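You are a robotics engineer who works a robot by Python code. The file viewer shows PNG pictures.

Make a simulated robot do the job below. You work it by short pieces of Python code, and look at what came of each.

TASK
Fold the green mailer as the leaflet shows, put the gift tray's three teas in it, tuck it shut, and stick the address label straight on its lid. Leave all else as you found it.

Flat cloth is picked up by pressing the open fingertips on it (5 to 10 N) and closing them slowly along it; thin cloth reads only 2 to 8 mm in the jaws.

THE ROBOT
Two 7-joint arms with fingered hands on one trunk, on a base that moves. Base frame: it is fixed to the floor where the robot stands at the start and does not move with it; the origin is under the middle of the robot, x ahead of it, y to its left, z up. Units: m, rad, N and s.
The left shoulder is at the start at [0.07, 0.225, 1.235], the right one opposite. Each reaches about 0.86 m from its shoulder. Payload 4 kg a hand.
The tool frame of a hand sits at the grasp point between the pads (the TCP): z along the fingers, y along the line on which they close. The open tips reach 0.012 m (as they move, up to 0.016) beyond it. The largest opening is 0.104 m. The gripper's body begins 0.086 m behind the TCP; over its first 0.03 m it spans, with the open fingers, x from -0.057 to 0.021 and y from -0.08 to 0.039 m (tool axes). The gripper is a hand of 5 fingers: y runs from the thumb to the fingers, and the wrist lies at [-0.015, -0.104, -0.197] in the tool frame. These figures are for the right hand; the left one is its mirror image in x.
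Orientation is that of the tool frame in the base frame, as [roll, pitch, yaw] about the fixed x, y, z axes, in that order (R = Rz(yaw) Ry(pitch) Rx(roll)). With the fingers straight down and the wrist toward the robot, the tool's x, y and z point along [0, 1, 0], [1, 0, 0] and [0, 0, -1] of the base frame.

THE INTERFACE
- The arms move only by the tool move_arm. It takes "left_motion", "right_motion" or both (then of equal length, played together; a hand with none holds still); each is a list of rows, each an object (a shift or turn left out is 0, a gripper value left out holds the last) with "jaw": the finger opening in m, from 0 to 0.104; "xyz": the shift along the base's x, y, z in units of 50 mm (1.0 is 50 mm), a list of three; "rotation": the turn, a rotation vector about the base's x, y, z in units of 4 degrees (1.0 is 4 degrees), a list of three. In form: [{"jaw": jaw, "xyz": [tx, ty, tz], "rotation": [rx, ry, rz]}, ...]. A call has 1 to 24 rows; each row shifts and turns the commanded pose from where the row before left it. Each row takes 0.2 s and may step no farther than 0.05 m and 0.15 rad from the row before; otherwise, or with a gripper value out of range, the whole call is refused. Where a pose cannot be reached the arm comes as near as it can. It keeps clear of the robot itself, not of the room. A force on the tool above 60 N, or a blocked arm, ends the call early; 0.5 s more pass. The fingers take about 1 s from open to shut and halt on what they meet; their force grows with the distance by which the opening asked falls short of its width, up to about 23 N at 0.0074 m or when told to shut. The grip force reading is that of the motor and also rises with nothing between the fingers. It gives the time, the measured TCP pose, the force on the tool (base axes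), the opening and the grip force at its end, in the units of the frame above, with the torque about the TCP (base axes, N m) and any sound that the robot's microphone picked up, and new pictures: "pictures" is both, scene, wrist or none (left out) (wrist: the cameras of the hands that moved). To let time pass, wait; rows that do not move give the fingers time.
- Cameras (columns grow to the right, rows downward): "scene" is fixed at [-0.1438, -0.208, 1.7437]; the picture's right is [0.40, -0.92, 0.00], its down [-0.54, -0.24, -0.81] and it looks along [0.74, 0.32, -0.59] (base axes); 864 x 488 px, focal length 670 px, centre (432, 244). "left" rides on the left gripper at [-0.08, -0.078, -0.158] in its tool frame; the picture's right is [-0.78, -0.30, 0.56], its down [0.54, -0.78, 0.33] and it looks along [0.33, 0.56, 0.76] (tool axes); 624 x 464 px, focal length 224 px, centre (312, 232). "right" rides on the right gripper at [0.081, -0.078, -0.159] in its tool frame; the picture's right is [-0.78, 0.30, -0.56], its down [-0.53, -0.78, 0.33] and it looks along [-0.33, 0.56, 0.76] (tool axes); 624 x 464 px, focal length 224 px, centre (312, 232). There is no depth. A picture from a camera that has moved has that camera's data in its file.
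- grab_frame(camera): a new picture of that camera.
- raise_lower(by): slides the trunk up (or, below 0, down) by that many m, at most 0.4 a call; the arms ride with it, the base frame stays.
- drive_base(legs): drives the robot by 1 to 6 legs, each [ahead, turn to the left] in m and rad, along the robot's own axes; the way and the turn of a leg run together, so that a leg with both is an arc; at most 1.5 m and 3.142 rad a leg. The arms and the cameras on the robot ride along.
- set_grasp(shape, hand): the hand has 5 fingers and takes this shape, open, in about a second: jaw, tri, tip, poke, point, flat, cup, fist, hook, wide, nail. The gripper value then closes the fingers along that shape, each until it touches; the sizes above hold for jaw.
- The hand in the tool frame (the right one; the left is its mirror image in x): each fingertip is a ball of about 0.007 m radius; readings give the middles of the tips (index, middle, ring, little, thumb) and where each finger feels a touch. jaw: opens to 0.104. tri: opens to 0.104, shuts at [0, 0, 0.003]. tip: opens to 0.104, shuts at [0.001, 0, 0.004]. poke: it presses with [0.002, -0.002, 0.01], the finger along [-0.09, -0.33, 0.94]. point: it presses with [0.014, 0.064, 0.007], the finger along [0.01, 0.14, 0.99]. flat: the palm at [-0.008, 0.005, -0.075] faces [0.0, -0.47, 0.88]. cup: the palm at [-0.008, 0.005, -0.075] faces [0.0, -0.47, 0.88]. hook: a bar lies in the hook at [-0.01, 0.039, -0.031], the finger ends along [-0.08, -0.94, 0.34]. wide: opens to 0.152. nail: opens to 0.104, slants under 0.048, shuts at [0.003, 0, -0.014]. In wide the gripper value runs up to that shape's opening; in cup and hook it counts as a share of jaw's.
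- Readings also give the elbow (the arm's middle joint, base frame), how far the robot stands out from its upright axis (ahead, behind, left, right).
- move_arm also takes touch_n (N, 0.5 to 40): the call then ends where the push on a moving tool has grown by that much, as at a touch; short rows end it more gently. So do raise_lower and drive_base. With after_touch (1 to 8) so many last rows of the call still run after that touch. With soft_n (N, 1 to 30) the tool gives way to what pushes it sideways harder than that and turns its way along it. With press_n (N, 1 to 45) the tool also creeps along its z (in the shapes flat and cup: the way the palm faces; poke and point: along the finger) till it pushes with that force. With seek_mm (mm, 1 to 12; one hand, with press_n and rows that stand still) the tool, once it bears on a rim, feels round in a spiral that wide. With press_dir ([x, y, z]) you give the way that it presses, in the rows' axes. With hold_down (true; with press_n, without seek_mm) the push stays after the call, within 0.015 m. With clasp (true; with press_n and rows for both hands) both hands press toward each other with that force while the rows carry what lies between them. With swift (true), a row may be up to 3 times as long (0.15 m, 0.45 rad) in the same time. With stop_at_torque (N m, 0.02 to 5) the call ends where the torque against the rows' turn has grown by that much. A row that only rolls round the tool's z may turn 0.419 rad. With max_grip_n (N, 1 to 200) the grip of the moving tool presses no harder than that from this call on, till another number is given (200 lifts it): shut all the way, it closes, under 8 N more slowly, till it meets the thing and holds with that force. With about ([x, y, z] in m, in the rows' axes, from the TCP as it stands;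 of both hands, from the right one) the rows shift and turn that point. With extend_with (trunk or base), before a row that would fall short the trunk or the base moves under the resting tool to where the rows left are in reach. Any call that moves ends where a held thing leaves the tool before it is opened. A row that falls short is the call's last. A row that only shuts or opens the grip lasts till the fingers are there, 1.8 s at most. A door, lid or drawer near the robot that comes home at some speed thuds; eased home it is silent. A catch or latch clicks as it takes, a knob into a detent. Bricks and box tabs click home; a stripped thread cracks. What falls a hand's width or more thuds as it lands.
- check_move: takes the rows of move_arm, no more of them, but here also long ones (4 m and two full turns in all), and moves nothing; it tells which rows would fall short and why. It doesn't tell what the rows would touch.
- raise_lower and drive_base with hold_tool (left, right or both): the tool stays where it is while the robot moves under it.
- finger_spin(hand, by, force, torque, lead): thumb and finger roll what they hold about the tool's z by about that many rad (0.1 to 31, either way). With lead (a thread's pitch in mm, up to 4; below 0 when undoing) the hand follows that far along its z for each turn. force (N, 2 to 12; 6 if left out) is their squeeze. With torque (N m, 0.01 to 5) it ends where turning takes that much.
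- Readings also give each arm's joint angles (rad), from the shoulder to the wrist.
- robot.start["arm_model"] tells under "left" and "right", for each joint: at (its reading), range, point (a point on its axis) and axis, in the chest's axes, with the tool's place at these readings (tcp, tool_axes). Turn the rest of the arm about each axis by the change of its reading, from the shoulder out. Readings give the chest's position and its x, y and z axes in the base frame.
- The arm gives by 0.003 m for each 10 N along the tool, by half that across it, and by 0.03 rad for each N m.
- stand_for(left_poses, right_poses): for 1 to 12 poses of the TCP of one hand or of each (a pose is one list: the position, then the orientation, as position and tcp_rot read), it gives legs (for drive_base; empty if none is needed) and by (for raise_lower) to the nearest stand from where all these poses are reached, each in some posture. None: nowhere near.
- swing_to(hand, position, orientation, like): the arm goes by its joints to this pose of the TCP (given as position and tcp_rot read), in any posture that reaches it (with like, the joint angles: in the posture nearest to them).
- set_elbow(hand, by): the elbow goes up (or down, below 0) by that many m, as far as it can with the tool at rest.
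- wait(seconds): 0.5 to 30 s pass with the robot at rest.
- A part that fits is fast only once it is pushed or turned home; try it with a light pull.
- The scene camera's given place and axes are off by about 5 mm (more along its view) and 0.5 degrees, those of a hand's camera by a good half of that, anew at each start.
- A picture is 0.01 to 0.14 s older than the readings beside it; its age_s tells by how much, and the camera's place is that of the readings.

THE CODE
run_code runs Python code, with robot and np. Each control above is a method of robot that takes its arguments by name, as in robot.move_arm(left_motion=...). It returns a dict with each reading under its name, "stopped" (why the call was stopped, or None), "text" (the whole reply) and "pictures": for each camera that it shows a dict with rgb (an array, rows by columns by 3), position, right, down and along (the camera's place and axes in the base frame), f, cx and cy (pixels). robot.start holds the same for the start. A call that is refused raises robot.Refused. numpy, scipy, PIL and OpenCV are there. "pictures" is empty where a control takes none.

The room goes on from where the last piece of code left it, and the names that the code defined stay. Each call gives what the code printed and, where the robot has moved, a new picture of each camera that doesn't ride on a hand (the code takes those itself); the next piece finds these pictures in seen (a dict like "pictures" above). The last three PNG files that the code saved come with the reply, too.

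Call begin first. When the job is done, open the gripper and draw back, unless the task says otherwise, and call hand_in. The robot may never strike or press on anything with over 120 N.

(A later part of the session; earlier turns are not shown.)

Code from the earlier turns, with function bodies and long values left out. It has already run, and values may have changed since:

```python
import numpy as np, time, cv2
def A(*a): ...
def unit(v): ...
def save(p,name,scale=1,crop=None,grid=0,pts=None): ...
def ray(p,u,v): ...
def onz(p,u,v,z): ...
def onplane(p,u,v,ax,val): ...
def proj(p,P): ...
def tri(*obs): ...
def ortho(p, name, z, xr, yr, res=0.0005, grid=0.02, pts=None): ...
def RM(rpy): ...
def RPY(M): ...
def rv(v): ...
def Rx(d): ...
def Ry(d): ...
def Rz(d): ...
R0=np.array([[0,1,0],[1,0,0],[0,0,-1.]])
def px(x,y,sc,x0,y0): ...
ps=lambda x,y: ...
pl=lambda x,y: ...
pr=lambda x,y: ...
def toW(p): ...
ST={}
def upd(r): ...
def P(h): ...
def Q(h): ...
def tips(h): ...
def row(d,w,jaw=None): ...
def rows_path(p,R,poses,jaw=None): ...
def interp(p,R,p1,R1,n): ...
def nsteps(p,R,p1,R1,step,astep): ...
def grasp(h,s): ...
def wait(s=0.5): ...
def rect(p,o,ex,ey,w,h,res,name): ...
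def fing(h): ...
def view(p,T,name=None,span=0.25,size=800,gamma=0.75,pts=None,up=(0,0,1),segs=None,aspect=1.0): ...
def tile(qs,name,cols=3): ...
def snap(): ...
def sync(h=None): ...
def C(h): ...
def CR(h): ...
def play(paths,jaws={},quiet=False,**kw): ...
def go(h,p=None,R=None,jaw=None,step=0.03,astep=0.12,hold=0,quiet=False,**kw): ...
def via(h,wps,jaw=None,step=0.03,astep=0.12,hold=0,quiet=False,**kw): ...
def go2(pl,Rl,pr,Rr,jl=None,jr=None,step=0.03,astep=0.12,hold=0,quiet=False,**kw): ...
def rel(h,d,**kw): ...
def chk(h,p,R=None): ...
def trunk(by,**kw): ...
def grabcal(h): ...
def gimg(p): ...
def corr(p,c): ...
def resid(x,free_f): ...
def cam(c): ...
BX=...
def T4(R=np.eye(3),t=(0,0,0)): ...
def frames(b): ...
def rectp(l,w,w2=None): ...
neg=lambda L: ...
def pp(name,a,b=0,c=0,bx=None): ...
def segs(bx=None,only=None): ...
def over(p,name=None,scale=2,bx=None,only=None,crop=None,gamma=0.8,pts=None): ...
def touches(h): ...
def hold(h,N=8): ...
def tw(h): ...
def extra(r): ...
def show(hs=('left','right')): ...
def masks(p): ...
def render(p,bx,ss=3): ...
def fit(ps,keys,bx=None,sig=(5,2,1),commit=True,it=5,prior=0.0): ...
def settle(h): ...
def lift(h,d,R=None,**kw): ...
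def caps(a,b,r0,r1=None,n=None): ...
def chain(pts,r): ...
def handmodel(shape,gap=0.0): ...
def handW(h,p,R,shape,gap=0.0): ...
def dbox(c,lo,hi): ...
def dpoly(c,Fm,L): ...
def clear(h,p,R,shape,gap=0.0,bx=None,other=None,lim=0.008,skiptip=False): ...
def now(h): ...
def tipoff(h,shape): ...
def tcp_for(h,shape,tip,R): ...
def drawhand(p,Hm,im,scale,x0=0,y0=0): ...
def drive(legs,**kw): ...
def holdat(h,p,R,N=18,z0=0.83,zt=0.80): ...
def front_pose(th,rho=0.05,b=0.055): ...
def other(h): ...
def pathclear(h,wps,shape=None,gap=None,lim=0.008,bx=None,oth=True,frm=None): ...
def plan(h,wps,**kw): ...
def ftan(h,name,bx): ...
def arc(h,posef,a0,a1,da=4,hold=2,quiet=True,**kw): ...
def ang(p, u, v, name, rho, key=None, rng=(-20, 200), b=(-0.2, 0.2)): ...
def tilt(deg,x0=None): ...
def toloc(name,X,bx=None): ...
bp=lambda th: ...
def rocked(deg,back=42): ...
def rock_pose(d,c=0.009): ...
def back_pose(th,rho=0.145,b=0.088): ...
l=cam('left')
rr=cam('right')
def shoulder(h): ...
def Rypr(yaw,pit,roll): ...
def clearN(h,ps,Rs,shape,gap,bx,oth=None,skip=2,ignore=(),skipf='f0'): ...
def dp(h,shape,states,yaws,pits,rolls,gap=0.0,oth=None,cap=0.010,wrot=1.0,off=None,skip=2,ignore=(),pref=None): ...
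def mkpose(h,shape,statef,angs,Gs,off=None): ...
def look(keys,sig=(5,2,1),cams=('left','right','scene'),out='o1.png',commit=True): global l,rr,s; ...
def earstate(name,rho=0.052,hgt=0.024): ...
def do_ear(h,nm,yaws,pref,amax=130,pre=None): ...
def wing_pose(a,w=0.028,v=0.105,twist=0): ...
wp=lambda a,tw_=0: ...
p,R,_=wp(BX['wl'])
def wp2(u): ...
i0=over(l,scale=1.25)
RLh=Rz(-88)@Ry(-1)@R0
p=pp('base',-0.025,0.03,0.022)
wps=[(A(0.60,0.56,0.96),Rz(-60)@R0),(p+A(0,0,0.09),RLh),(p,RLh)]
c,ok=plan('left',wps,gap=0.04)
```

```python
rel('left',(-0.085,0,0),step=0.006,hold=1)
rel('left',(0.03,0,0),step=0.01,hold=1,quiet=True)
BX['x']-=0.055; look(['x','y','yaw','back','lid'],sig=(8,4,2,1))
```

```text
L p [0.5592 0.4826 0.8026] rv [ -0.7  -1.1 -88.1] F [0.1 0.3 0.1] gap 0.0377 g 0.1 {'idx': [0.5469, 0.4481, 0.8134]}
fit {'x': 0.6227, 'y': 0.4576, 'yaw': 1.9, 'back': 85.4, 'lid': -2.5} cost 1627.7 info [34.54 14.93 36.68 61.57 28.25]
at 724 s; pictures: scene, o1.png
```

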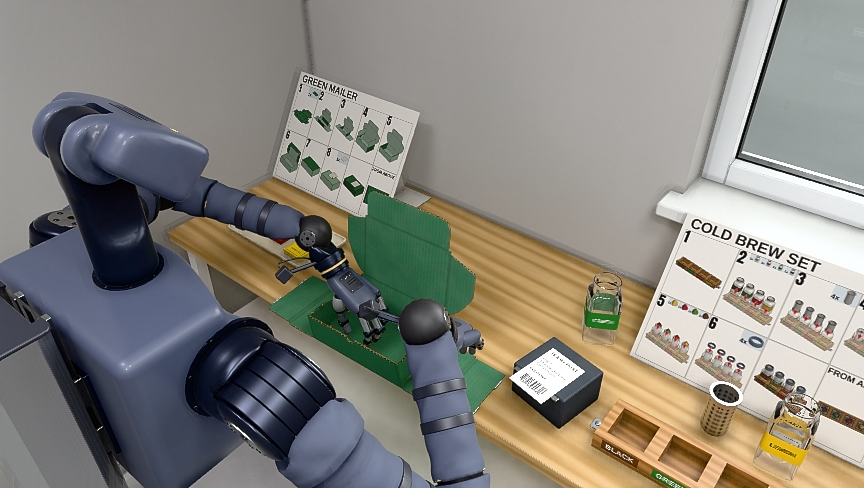

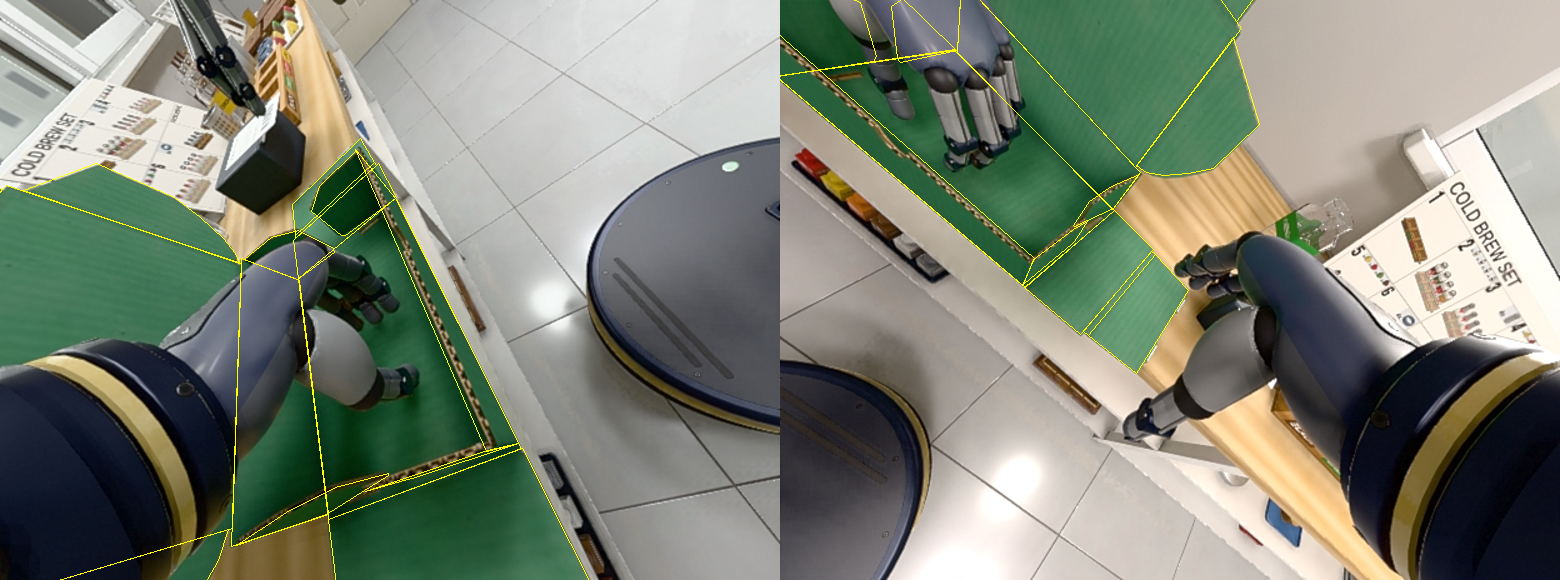

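```python
BX.update(front=83,x=0.621)
p=pp('base',-0.003,0.035,0.02)
go('left',p,RLh,jaw=0.05,hold=2,quiet=True); settle('left')
rel('left',(0,0,-0.016),step=0.002,touch_n=3,quiet=True); hold('left',22)
look(['x','y','yaw','back','lid'],out=None)
def sidestate(s_,rho=0.057,a0=-0.061):
    sg=1 if s_=='r' else -1; b0=dict(BX); nm='s'+s_
    def f(a):
        bx={**b0,nm:a}; return {**b0,nm:max(a,b0[nm])},pp(nm,rho,sg*(a0+np.interp(a,[10,40],[0,0.008])),-0.009,bx)
    return f
angS=[-12,0,12,25,40,55,70,88]
sf=sidestate('r'); print(sf(0)[1],sf(88)[1])
Gs=dp('right','point',[sf(a) for a in angS],range(-10,80,10),(-85,-75,-65,-55,-45,-35),(-20,0,20),oth=now('left'),pref=(25,-65,0))
pf=mkpose('right','point',sf,angS,Gs); p,R,_=pf(-12)
wps=[(A(0.52,0.16,0.87),Rz(15)@Ry(-35)@R0),(A(0.47,0.14,0.75),R),(p+A(-0.04,-0.01,-0.003),R),(p,R)]
c,ok=plan('right',wps,shape='point'); print(chk('right',wps+[pf(a)[:2] for a in angS[1:]]))
```

```text
L p [0.6194 0.4908 0.7958] rv [ -0.7  -0.5 -88.2] F [ 0.9 -0.4 -0.2] gap 0.0484 g 0.0 {'thumb': [0.6141, 0.5277, 0.7833]}
    stopped in row 5 (left hand): the force on the tool changed by as much as was asked 
L p [0.6201 0.491  0.7954] rv [ -0.   -0.3 -88.1] F [-1.3  2.1 23. ] gap 0.0508 g 0.1 {'idx': [0.612, 0.4572, 0.7832], 'mid': [0.6283, 0.4601, 0.7837], 'thumb': [0.6151, 0.529, 0.7833]}
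fit {'x': 0.623, 'y': 0.4565, 'yaw': 2.1, 'back': 86.3, 'lid': -3.0} cost 1676.3 info [58.75 16.83 53.59 72.94 34.77]
[0.5684 0.2809 0.772 ] [0.5747 0.3271 0.8377]
dp [((30, -85, 0), 13), ((30, -85, 0), 2), ((30, -85, 0), 3), ((30, -85, 0), 5), ((30, -75, 0), 4), ((40, -65, 0), 5), ((40, -65, 0), 7), ((40, -65, 0), 8)]
clear: {'f0/table': (2, 3)} | right hand would fall short: row 1, 2 (row 1: joint 4 at its end (1 is at the shoulder); short by 0.07 m and 0.489 rad; another posture of the arm reaches the last pose; with extend_with the robot looks for a place from which the rows are in reach)
right hand would fall short: row 1, 2 (row 1: joint 4 at its end (1 is at the shoulder); short by 0.07 m and 0.489 rad; another posture of the arm reaches the last pose; with extend_with the robot looks for a place from which the rows are in reach)
at 736 s; pictures: scene
```

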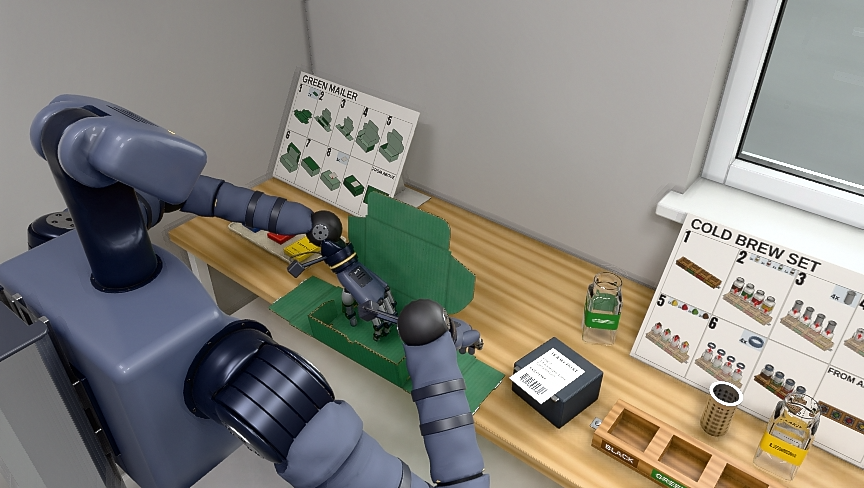

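```python
grasp('right','point')
sf=sidestate('r',a0=-0.0635); pf=mkpose('right','point',sf,angS,Gs); p,R,_=pf(-12)
wps=[(A(0.53,0.14,0.89),Rz(50)@Ry(-25)@R0),(A(0.49,0.13,0.77),Rz(45)@Ry(-65)@R0),(A(0.49,0.15,0.72),R),(p+A(-0.04,-0.01,-0.003),R),(p,R)]
c,ok=plan('right',wps); t=chk('right',wps+[pf(a)[:2] for a in angS[1:]]); print(t)
if 'every' in t and all(v[0]>2 for v in c.values()):
    via('right',wps[:-1],step=0.025,quiet=True); settle('right'); go('right',p,R,step=0.01,hold=1)
    arc('right',pf,-12,15,da=3); show()
    BX['sr']=15; look(None)
```

```text
clear: {'f0/table': (5, 4)} | every row is in reach
every row is in reach
R p [0.5678 0.2708 0.6988] rv [ 22.4 -82.8  24.1] F [-0.2 -0.1  0.5] gap 0.0959 g 0.1 
L p [0.6183 0.4904 0.7941] rv [ -0.2  -0.5 -87.9] F [ 0.4  1.5 21.3] gap 0.0506 g 0.1 {'idx': [0.6101, 0.4545, 0.7824], 'mid': [0.6276, 0.4599, 0.7817], 'thumb': [0.6134, 0.5277, 0.7821]}
R p [0.5697 0.2664 0.7244] rv [ 22.3 -82.8  24.2] F [ 0.3 -0.5 -3.1] gap 0.0959 g 0.0 {'idx': [0.5634, 0.2843, 0.7923]}
at 750 s; pictures: scene, o1.png
```

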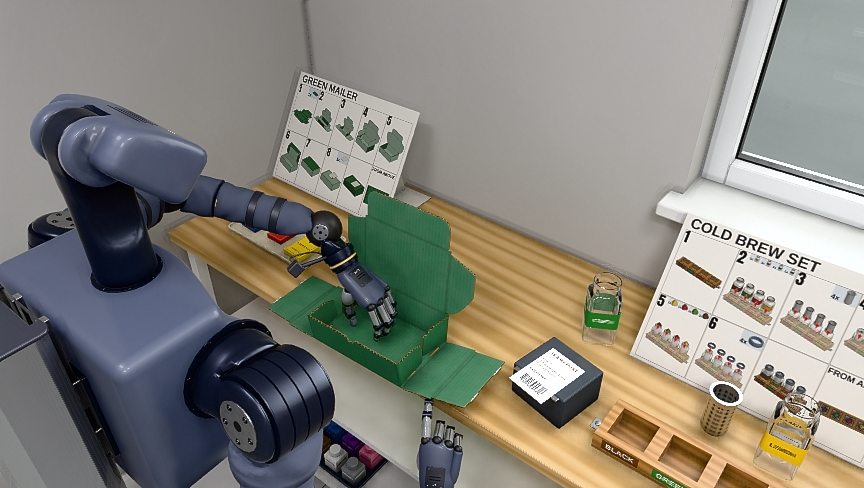

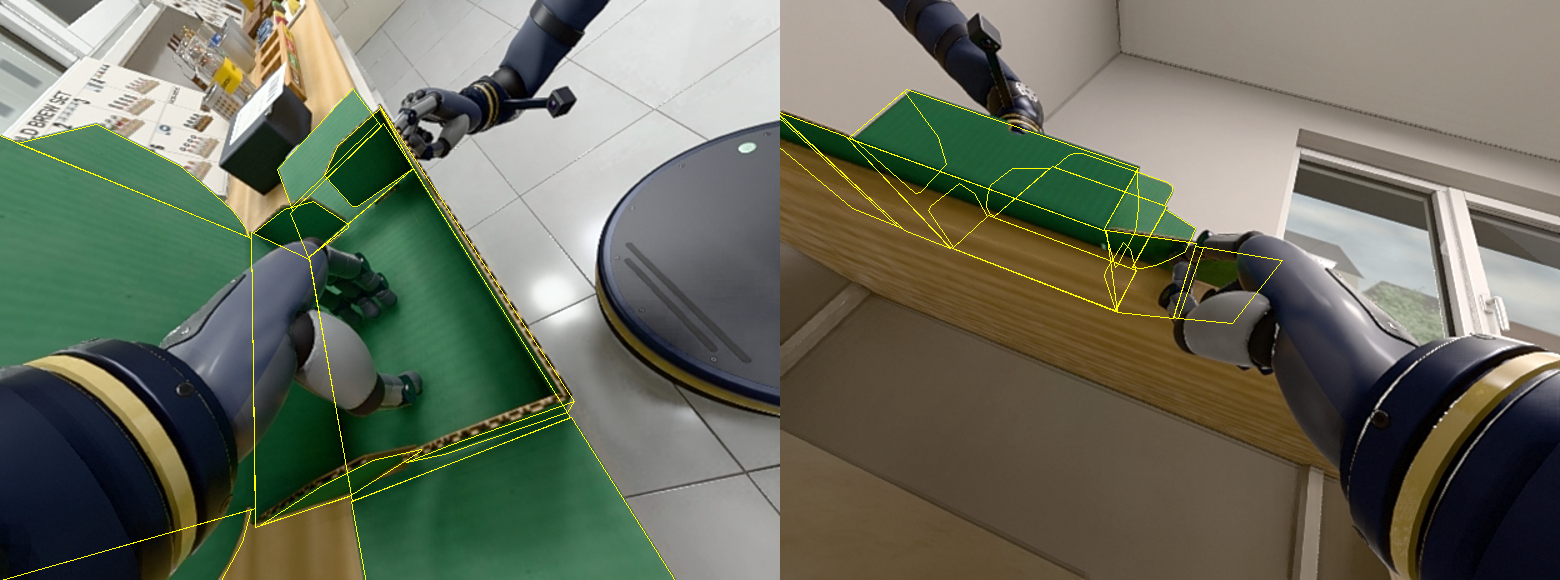

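```python
arc('right',pf,15,55,da=3); show('right')
arc('right',pf,55,80,da=3); show('right')
arc('right',pf,80,89,da=2); show()
BX['sr']=88; look(['x','y','yaw','back','lid','sr','ir'])
```

```text
R p [0.5612 0.271  0.7661] rv [ 23.1 -62.5  35. ] F [ 0.3 -1.4 -0.4] gap 0.0 g 0.1 {'idx': [0.5749, 0.3063, 0.8263]}
R p [0.5609 0.2929 0.7783] rv [ 23.1 -62.5  35. ] F [ 0.6 -1.3 -1.2] gap 0.0 g 0.0 {'idx': [0.5748, 0.3285, 0.8386]}
L p [0.6184 0.4908 0.7943] rv [ -0.1  -0.3 -88. ] F [-0.5  2.9 23. ] gap 0.0497 g 0.1 {'idx': [0.6103, 0.4564, 0.7824], 'thumb': [0.6138, 0.5271, 0.7823]}
R p [0.561  0.3009 0.7818] rv [ 23.3 -62.6  35.3] F [-0.2 -1.8 -0.8] gap 0.0 g 0.2 {'idx': [0.5745, 0.3359, 0.842]}
fit {'x': 0.624, 'y': 0.4552, 'yaw': 2.0, 'back': 85.5, 'lid': -1.7, 'sr': 87.0, 'ir': 3.1} cost 1447.8 info [55.88 12.64 48.03 84.36 43.97  2.78  1.14]
at 758 s; pictures: scene, o1.png
```

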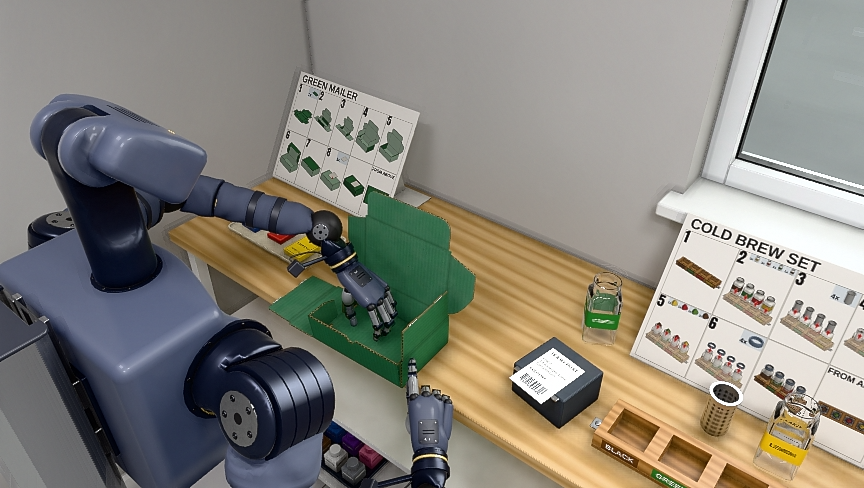

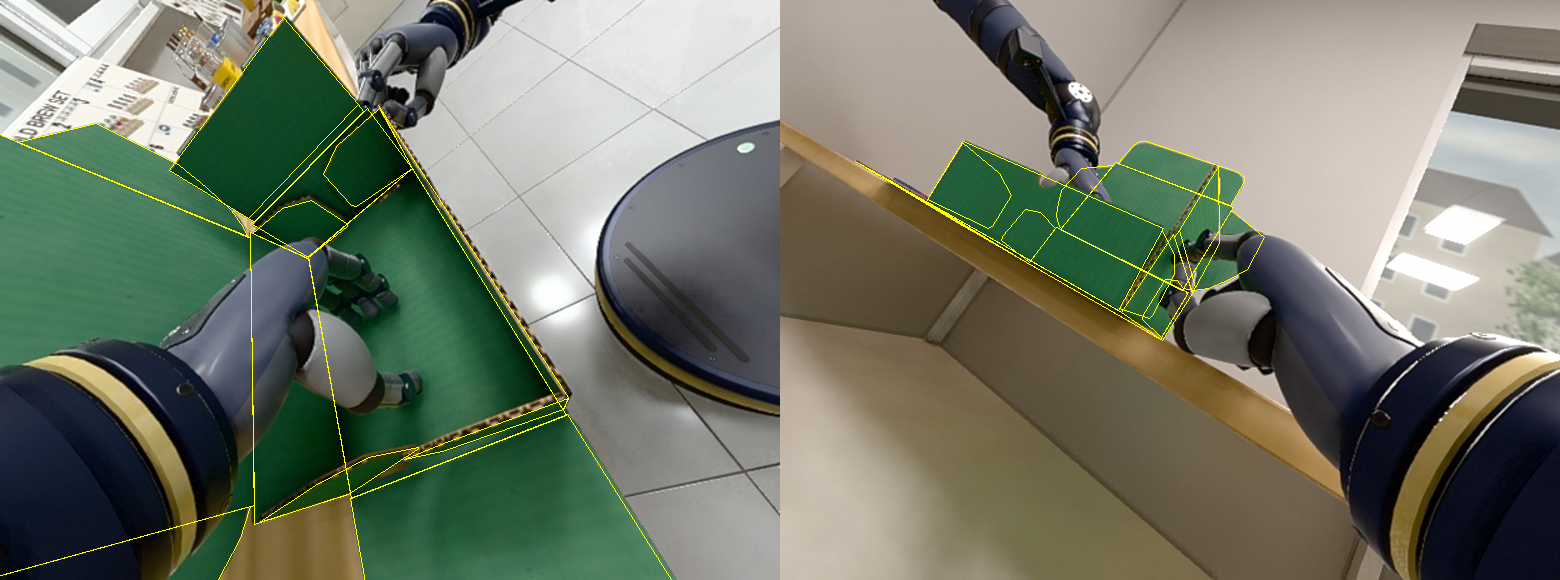

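```python
BX.update(sr=89,ir=0)
def innerstate(s_,rho=0.05,a0=-0.035,so=90):
    sg=1 if s_=='r' else -1; b0={**BX,'s'+s_:so}; nm='i'+s_
    def f(a):
        bx={**b0,nm:a}; return bx,pp(nm,rho,sg*a0,-0.009,bx)
    return f
angI=[0,20,40,60,80,100,120]
sfi=innerstate('r')
Gi=dp('right','point',[sfi(a) for a in angI],range(0,110,10),(-65,-55,-45,-35,-25,-15,-5,5,15),(-20,0,20),oth=now('left'),pref=(50,-35,0))
pfi=mkpose('right','point',sfi,angI,Gi); p,R,_=pfi(0)
c,ok=plan('right',[(p,R)]); print(chk('right',[pfi(a)[:2] for a in angI]))
```

```text
dp [((60, -25, 0), 7), ((60, -25, 0), 11), ((60, -25, 0), 12), ((60, -15, 0), 13), ((60, -5, 0), 13), ((60, 5, 0), 13), ((60, 15, 0), 10)]
clear: {'f0/efr': (2, 0), 'f0/sr': (-1, 0), 'f0/mr': (-2, 0), 'f0/ir': (-3, 0)} | every row is in reach
every row is in reach
at 758 s; pictures: scene
```

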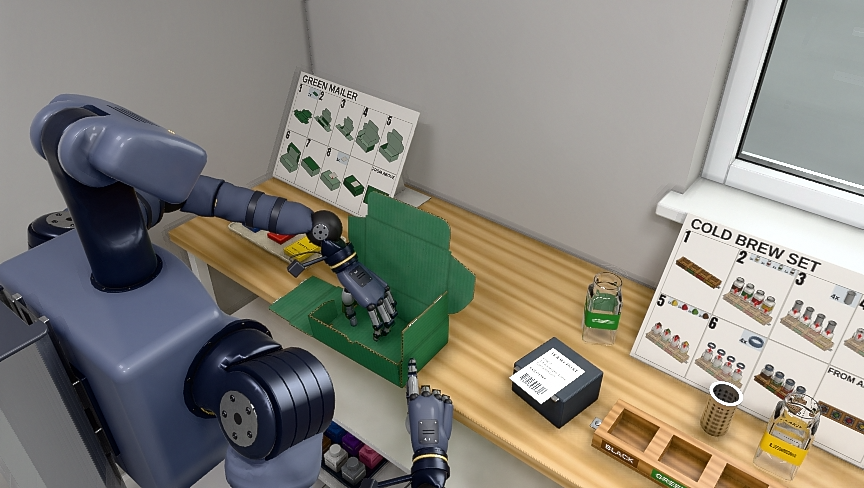

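```python
t0=tips('right')[0]; t1=sfi(0)[1]
Rm=interp(C('right'),CR('right'),p,R,2)[0][1]
via('right',[(tcp_for('right','point',t0+A(0,-0.008,0),CR('right')),None),(tcp_for('right','point',(t0+t1)/2+A(0,-0.012,0),Rm),Rm),(p+A(0,-0.012,0),R),(p,R)],step=0.008,astep=0.08,hold=1)
arc('right',pfi,0,30,da=3); show('right')
arc('right',pfi,30,60,da=3); show()
BX.update(sr=90,ir=60); look(None)
```

```text
R p [0.577  0.2745 0.8811] rv [ 13.4 -23.   58.7] F [-0.1 -0.5 -0.1] gap 0.0 g 0.1 {'idx': [0.5927, 0.3383, 0.906]}
R p [0.575  0.3016 0.8782] rv [ 13.4 -23.1  58.7] F [ 0.7 -1.1  0.8] gap 0.0961 g 0.1 {'idx': [0.5906, 0.3661, 0.9029]}
L p [0.6181 0.4906 0.7942] rv [ -0.   -0.2 -87.8] F [-1.1  1.5 22.5] gap 0.0501 g 0.0 {'thumb': [0.6134, 0.527, 0.7819]}
R p [0.5745 0.3202 0.8742] rv [  8.3 -13.8  59.1] F [ 0.5 -0.8  2.7] gap 0.0961 g 0.0 {'idx': [0.5919, 0.3863, 0.887]}
at 768 s; pictures: scene, o1.png
```

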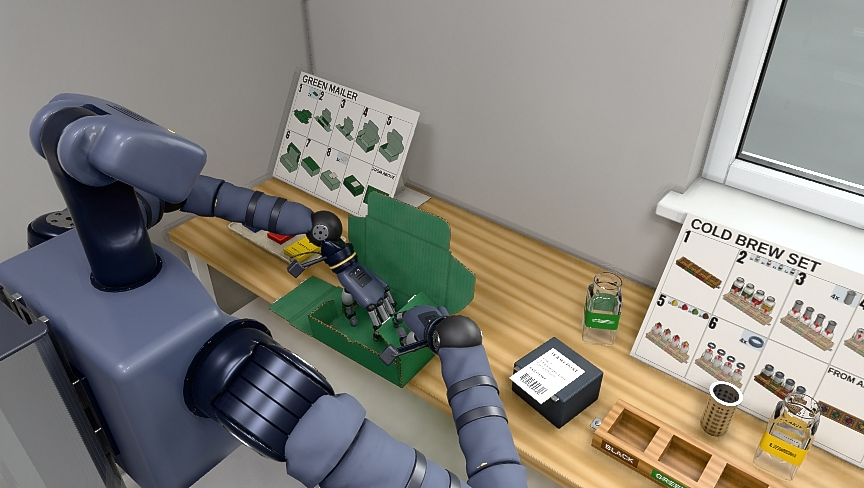

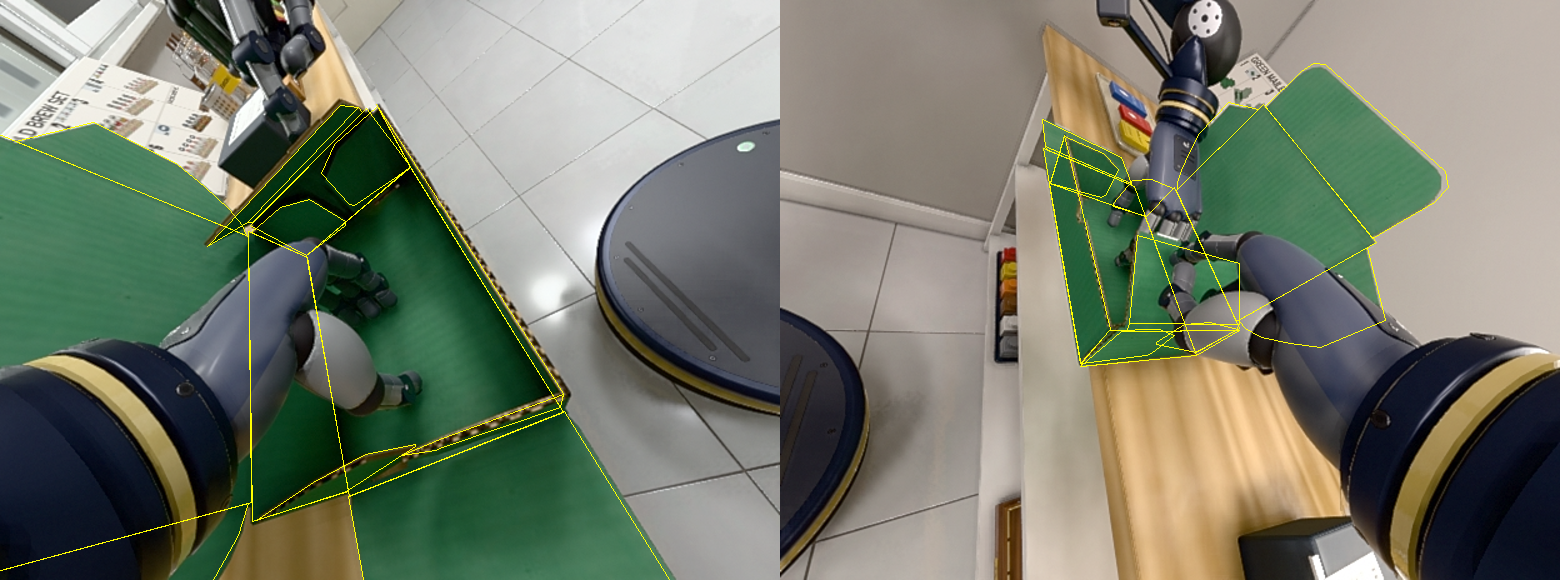

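```python
BX['front']=81
arc('right',pfi,60,92,da=3); show('right')
BX.update(ir=92); look(None,out=None); i1=over(l,scale=3,crop=(140,50,400,250)); 
arc('right',pfi,92,120,da=3); show('right')
BX.update(ir=120); look(None,out=None); i2=over(l,scale=3,crop=(140,50,400,250))
tile([i1,i2,view(l,pp('base',0,-0.09,0.05),span=0.17,size=600,aspect=1.3,up=(0,0,1)),over(rr,scale=3,crop=(190,130,450,330))],'o1.png',2)
```

```text
R p [0.5713 0.3325 0.8641] rv [-0.2  0.7 59.9] F [0.7 0.3 1.7] gap 0.0961 g 0.1 {'idx': [0.5907, 0.3978, 0.8583]}
R p [0.5718 0.3329 0.8544] rv [-8.  13.1 59.4] F [1.1 0.3 3.3] gap 0.0 g 0.1 {'idx': [0.5901, 0.3907, 0.8336]}
at 773 s; pictures: scene, o1.png
```

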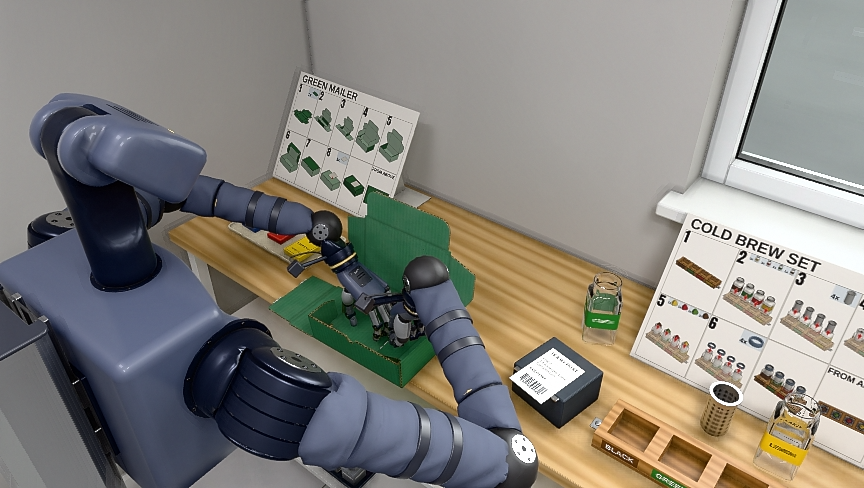

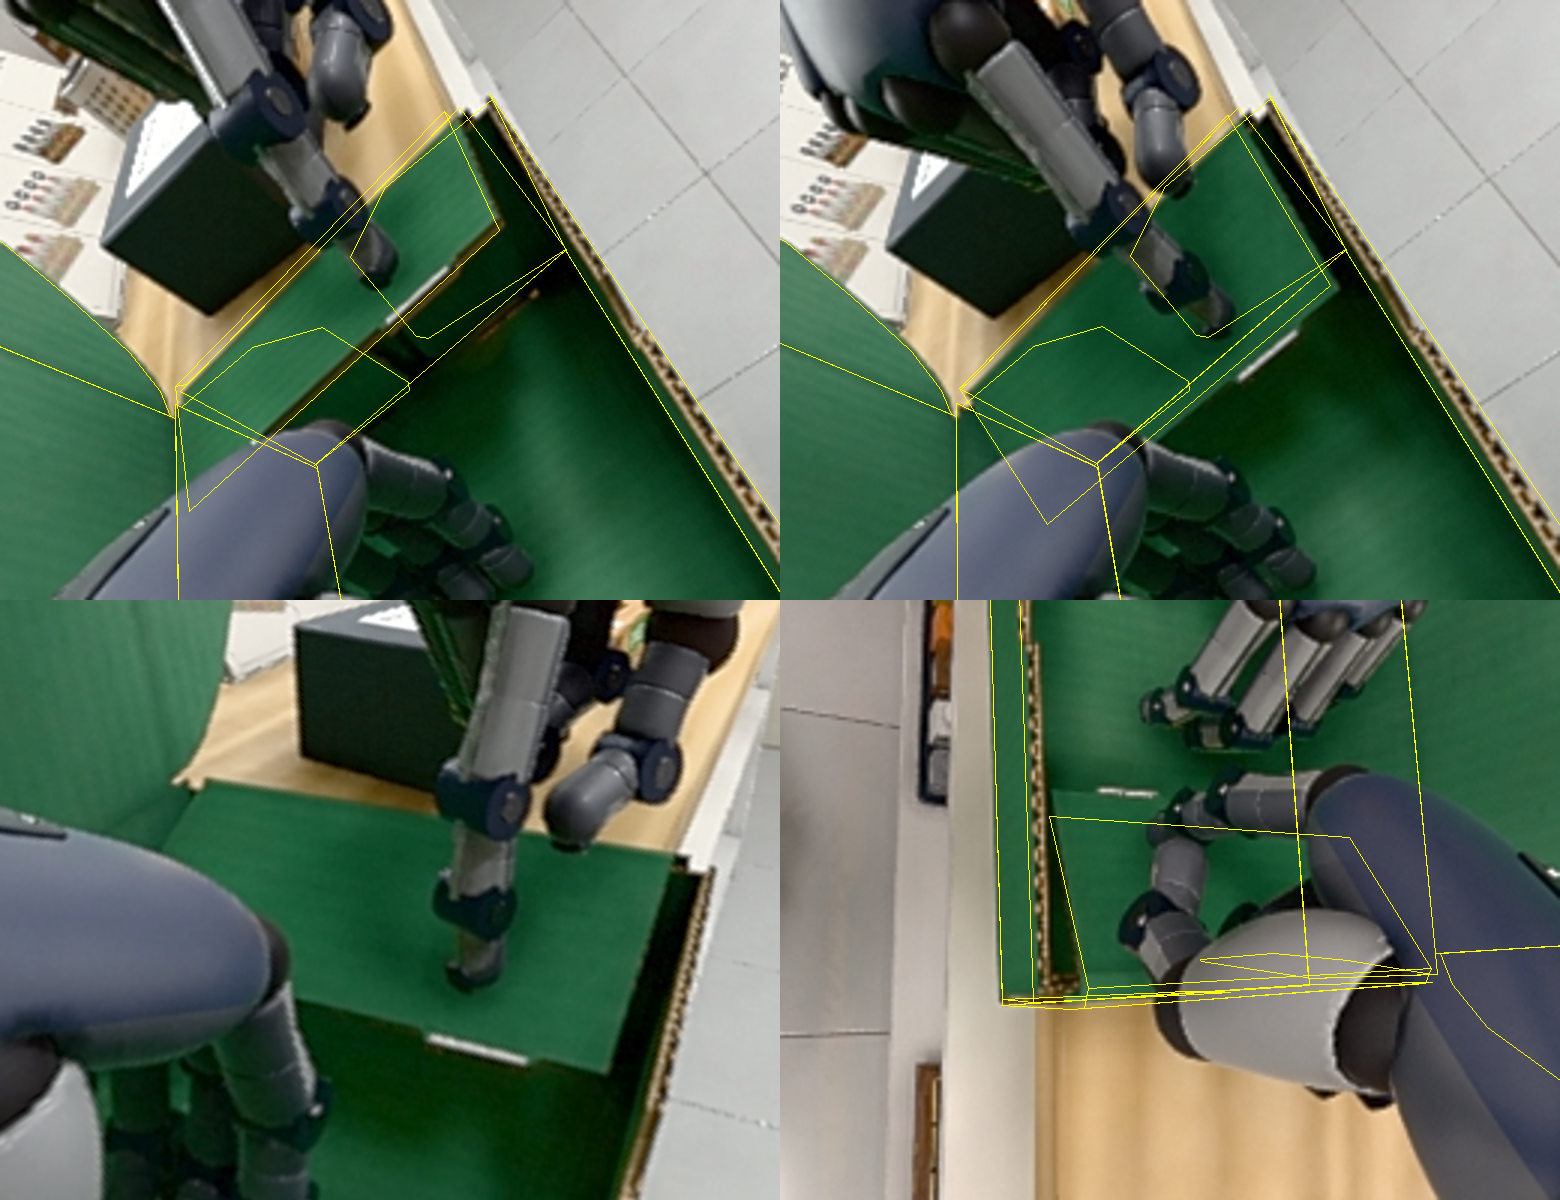

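```python
BX.update(ir=118,sr=91,front=83)
Rq=Rypr(90+BX['yaw'],14,0)
t=pp('ir',0.048,-0.025,-0.0085); print(t,tips('right')[0])
p=tcp_for('right','point',t,Rq)
print(clear('right',p,Rq,'point',other=now('left'),skiptip=True),clear('right',p,Rq,'tip',0.104,other=now('left'),skiptip=True),chk('right',p,Rq))
tp=tips('right')[0]; Rc=CR('right'); path=[(tcp_for('right','point',tp+(t-tp)*u,Ri),Ri) for u,(_,Ri) in zip(np.linspace(0,1,13)[1:],interp(p,Rc,p,Rq,12))]
play({'right':path+[path[-1]]})
grasp('right','tip'); show(); print(tips('right')[[0,4]])
look(None,out=None)
tile([view(l,pp('base',0,-0.09,0.05),span=0.17,size=600,aspect=1.3),over(rr,scale=3,crop=(190,150,450,350))],'o1.png',2)
```

```text
[0.6013 0.3908 0.8374] [0.5897 0.3939 0.8388]
{} {} every row is in reach
R p [0.6147 0.3328 0.8539] rv [-11.2  10.3  91.4] F [-0.7  0.3  0.9] gap 0.0 g 0.0 {'idx': [0.599, 0.3905, 0.8343]}
L p [0.6203 0.4912 0.7953] rv [  0.1  -0.2 -87.9] F [-1.2 -0.1 22. ] gap 0.0508 g 0.1 {'thumb': [0.6148, 0.5284, 0.7832]}
R p [0.6156 0.3317 0.8533] rv [-11.1  10.4  91.4] F [-1.2  0.8  0.8] gap 0.0938 g 0.0 {'idx': [0.6121, 0.3878, 0.8322]}
[[0.6117 0.3901 0.838 ]
 [0.6151 0.2787 0.8631]]
at 778 s; pictures: scene, o1.png
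```

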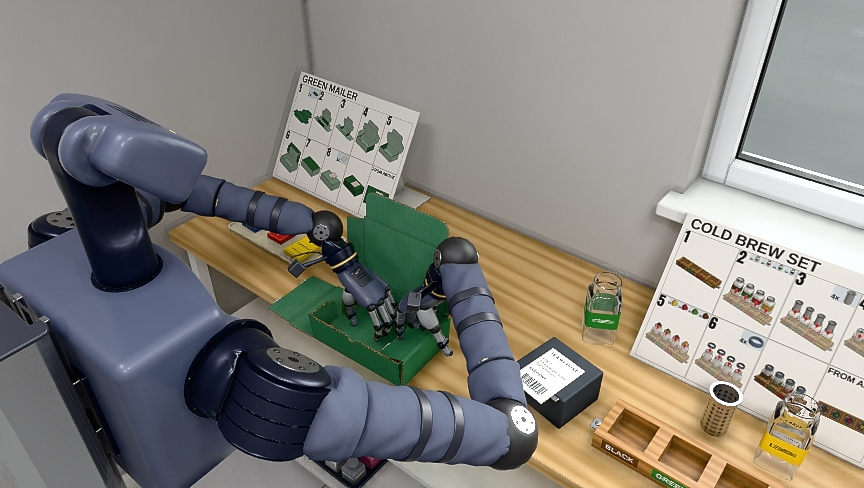

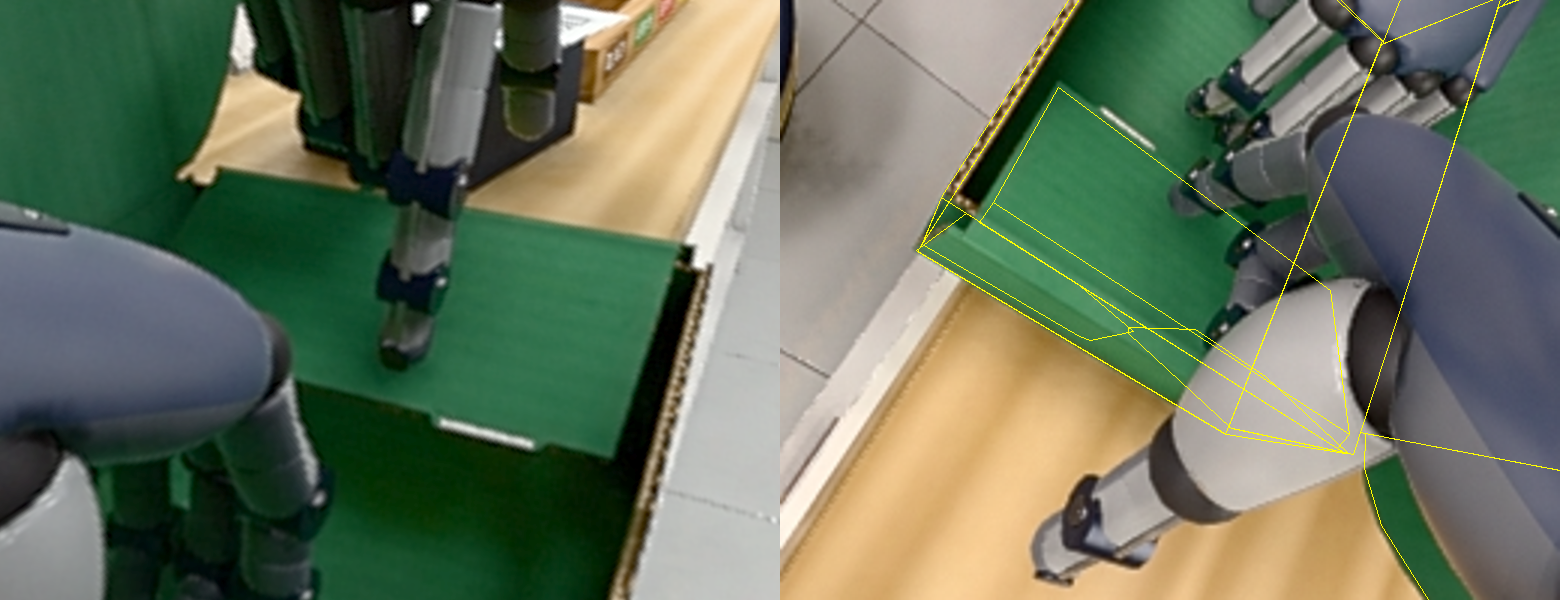

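```python
def twopt(h,idx,thb,zoff=0.0027):
    d=np.array(idx)-np.array(thb); L=np.linalg.norm(d); y=d/L
    z=A(0,0,-1); z=unit(z-(z@y)*y); R=np.stack([np.cross(y,z),y,z],1)
    return (np.array(idx)+np.array(thb))/2-z*zoff,R,float(np.clip(L-0.0142,0,0.104))
A0=-0.010
def pinch_path(s_,i0,rho0,hth=0.05,rho1=0.017,n=14):
    sg=1 if s_=='r' else -1; out=[]
    for u in np.linspace(0,1,n):
        i=i0+(180-i0)*u; bx={**BX,'s'+s_:90.5,'i'+s_:i}
        depth=np.interp(u,[0,1],[0.0,1.0])
        rho=np.interp(i,[i0,135,150,180],[rho0,0.036,0.026,rho1])
        out.append((bx,pp('i'+s_,rho,sg*A0,-0.008,bx),pp('s'+s_,hth,sg*A0,-0.0085,bx)))
    return out
PP=pinch_path('r',119,0.048)
i_now,t_now=tips('right')[[0,4]]
seq=[]
for u in np.linspace(0,1,9)[1:]:
    thb=t_now+(PP[0][2]-t_now)*A(u,u**1.5,u**0.8); seq.append((PP[0][0],)+twopt('right',i_now+(PP[0][1]-i_now)*u,thb))
nA=len(seq)
for bx,i_,t_ in PP[1:]: seq.append((bx,)+twopt('right',i_,t_))
for bx,p,R,g in seq[::2]:
    Hm=clear('right',p,R,'tip',g,bx=bx,other=now('left'),lim=0.004); print(round(bx['ir']),np.round(p,3),round(g,3),np.round(R[2,1],2),Hm)
print(chk('right',[(p,R) for _,p,R,_ in seq]))
```

```text
119 [0.614 0.336 0.85 ] 0.097 -0.17 {'f0/ir': 0}
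119 [0.615 0.341 0.846] 0.086 -0.11 {'f0/ir': 0}
119 [0.616 0.347 0.842] 0.072 -0.05 {'f0/ir': 0}
119 [0.617 0.356 0.838] 0.055 0.04 {'f0/ir': -1}
124 [0.617 0.358 0.836] 0.042 0.06 {'th/efr': 1, 'th/sr': 0, 'f0/ir': -1}
133 [0.618 0.354 0.834] 0.033 0.03 {'th/efr': 1, 'th/sr': 0, 'f1/mr': 3, 'f0/ir': -1}
142 [0.618 0.35  0.834] 0.026 0.03 {'th/efr': 1, 'th/sr': 0, 'f1/mr': 2, 'f0/ir': -1}
152 [0.618 0.347 0.835] 0.02 0.05 {'th/efr': 1, 'th/sr': 0, 'f1/mr': 1, 'f0/ir': -1}
161 [0.618 0.345 0.834] 0.016 0.03 {'th/efr': 1, 'th/sr': 0, 'f1/mr': 1, 'f0/ir': -1}
171 [0.618 0.343 0.834] 0.012 0.04 {'th/efr': 1, 'th/sr': 0, 'f1/mr': 2, 'f0/ir': -1}
180 [0.618 0.342 0.835] 0.009 0.08 {'th/efr': 1, 'th/sr': 0, 'f1/mr': 3, 'f0/ir': -1}
every row is in reach
at 778 s; pictures: scene
```

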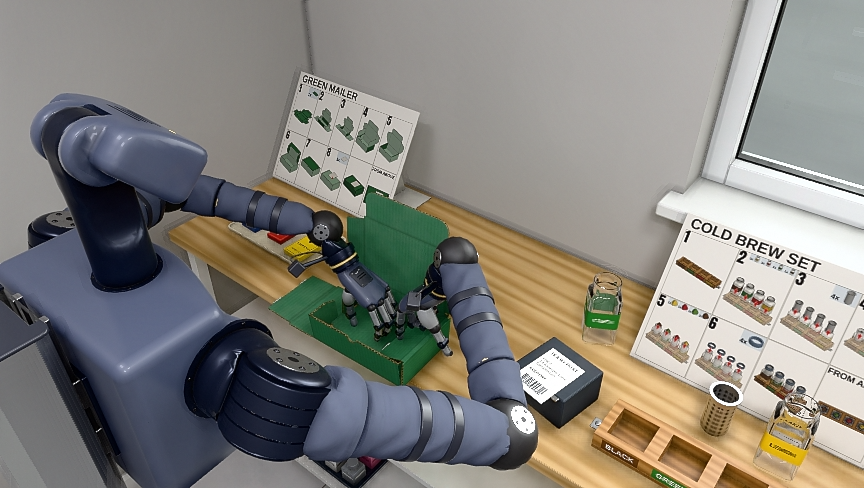

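```python
def runseq(h,seq,hold=2,**kw):
    path=[(p,R) for _,p,R,_ in seq]; js=[g for *_,g in seq]
    return play({h:path+[path[-1]]*hold},{h:js+[js[-1]]*hold},**kw)
runseq('right',seq[:nA]); print(tips('right')[[0,4]],PP[0][1:])
look(None,out=None); v1=view(l,pp('base',0,-0.09,0.05),span=0.17,size=600,aspect=1.3); w1=over(rr,scale=3,crop=(190,150,450,350),only=['front'])
sB=seq[nA:]; print([(round(b['ir']),round(g,4)) for b,_,_,g in sB])
runseq('right',[sB[0],sB[1],sB[2],sB[3],sB[4],sB[6]]); print(tips('right')[[0,4]])
look(None,out=None)
tile([v1,w1,view(l,pp('base',0,-0.09,0.05),span=0.17,size=600,aspect=1.3),over(rr,scale=3,crop=(190,150,450,350),only=['front'])],'o1.png',2)
```

```text
R p [0.6164 0.361  0.8358] rv [ 4.  -4.1 91.6] F [-0.5 -2.3  0.5] gap 0.0437 g 3.5 {'idx': [0.6146, 0.3864, 0.829], 'thumb': [0.6173, 0.339, 0.831]}
[[0.6146 0.3882 0.8349]
 [0.6172 0.3323 0.8304]] (array([0.6163, 0.3903, 0.8366]), array([0.6185, 0.3303, 0.8311]))
[(124, 0.0416), (128, 0.0373), (133, 0.0331), (138, 0.0293), (142, 0.0257), (147, 0.0224), (152, 0.0197), (157, 0.0176), (161, 0.0156), (166, 0.0137), (171, 0.0119), (175, 0.0103), (180, 0.0089)]
R p [0.6182 0.3489 0.8352] rv [ 2.1 -2.3 92. ] F [-0.5  2.4 -0.4] gap 0.0278 g 4.7 {'idx': [0.6165, 0.3655, 0.8297], 'thumb': [0.6179, 0.3369, 0.8331]}
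[[0.6166 0.3684 0.8323]
 [0.6186 0.3301 0.8324]]
at 783 s; pictures: scene, o1.png
```

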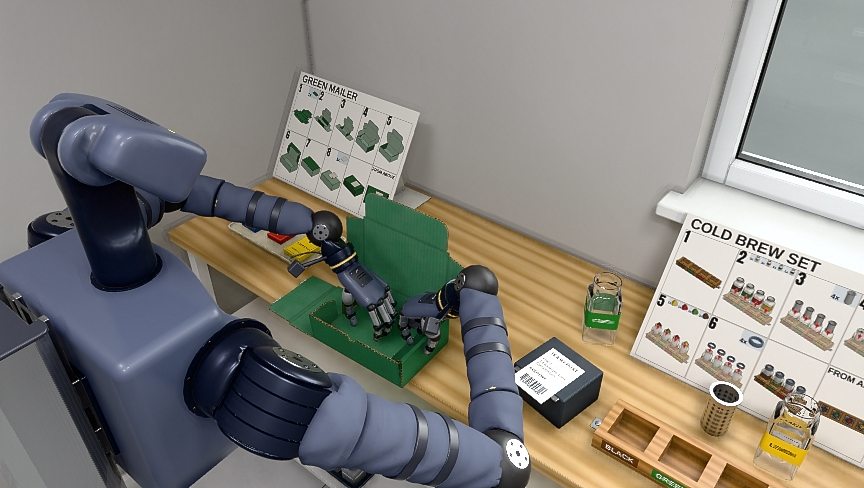

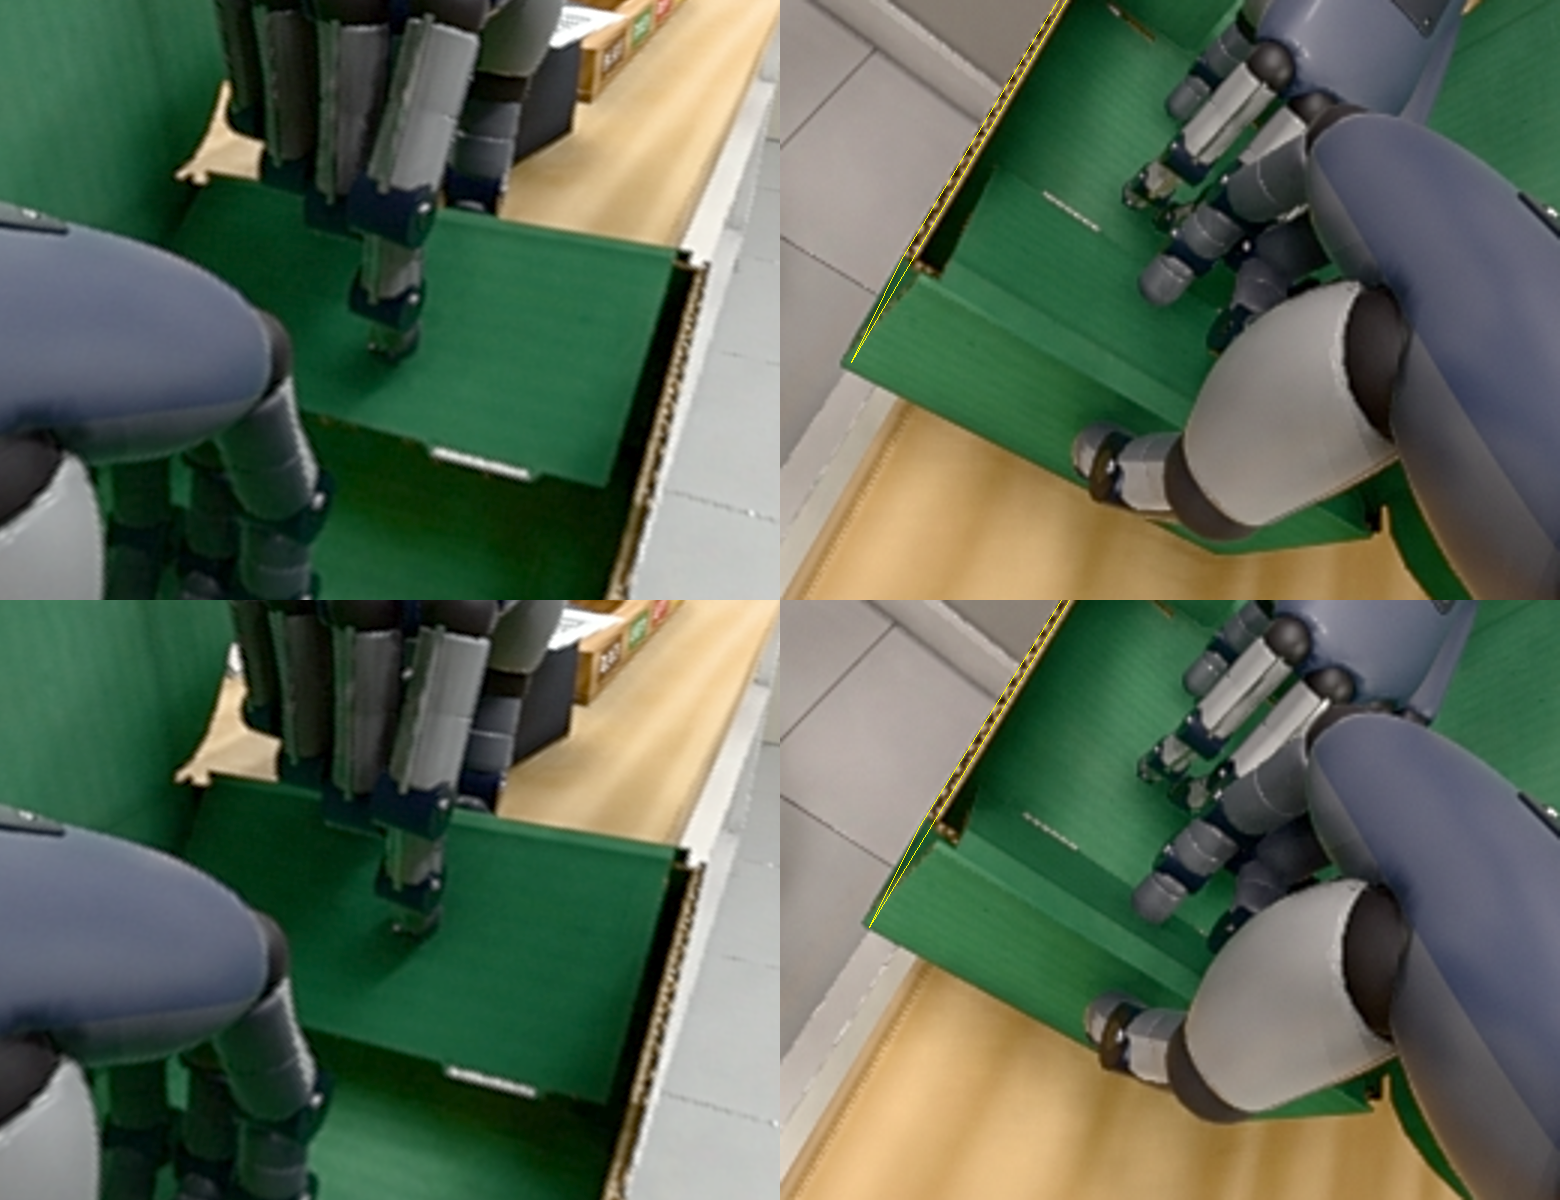

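```python
runseq('right',[sB[8][:3]+(0.015,),sB[10][:3]+(0.011,)],hold=3); print(tips('right')[[0,4]])
look(None,out=None); v1=view(l,pp('base',0,-0.09,0.04),span=0.17,size=600,aspect=1.3)
runseq('right',[sB[12][:3]+(0.0,)],hold=5); print(tips('right')[[0,4]]); print(ST['r']['text'].split('chest axes')[1])
look(None,out=None)
tile([v1,view(l,pp('base',0,-0.09,0.04),span=0.17,size=600,aspect=1.3),over(rr,scale=3,crop=(190,150,450,350),only=['front'])],'o1.png',2)
```

```text
R p [0.6171 0.345  0.8362] rv [ 1.6 -2.  92. ] F [0.3 4.2 0.4] gap 0.024 g 5.0 {'idx': [0.6169, 0.3618, 0.8299], 'thumb': [0.617, 0.3367, 0.8335]}
[[0.6161 0.3655 0.8328]
 [0.6174 0.3287 0.8338]]
R p [0.6172 0.3447 0.834 ] rv [ 3.4 -3.5 91.7] F [-0.6  4.3  0.2] gap 0.0249 g 4.6 {'idx': [0.6165, 0.3611, 0.8282]}
[[0.6162 0.3653 0.8314]
 [0.618  0.3297 0.8311]]
: [[0.9668, -0.2557, 0.0021], [0.2557, 0.9668, -0.0002], [-0.002, 0.0007, 1.0]]
at 786 s; pictures: scene, o1.png
```

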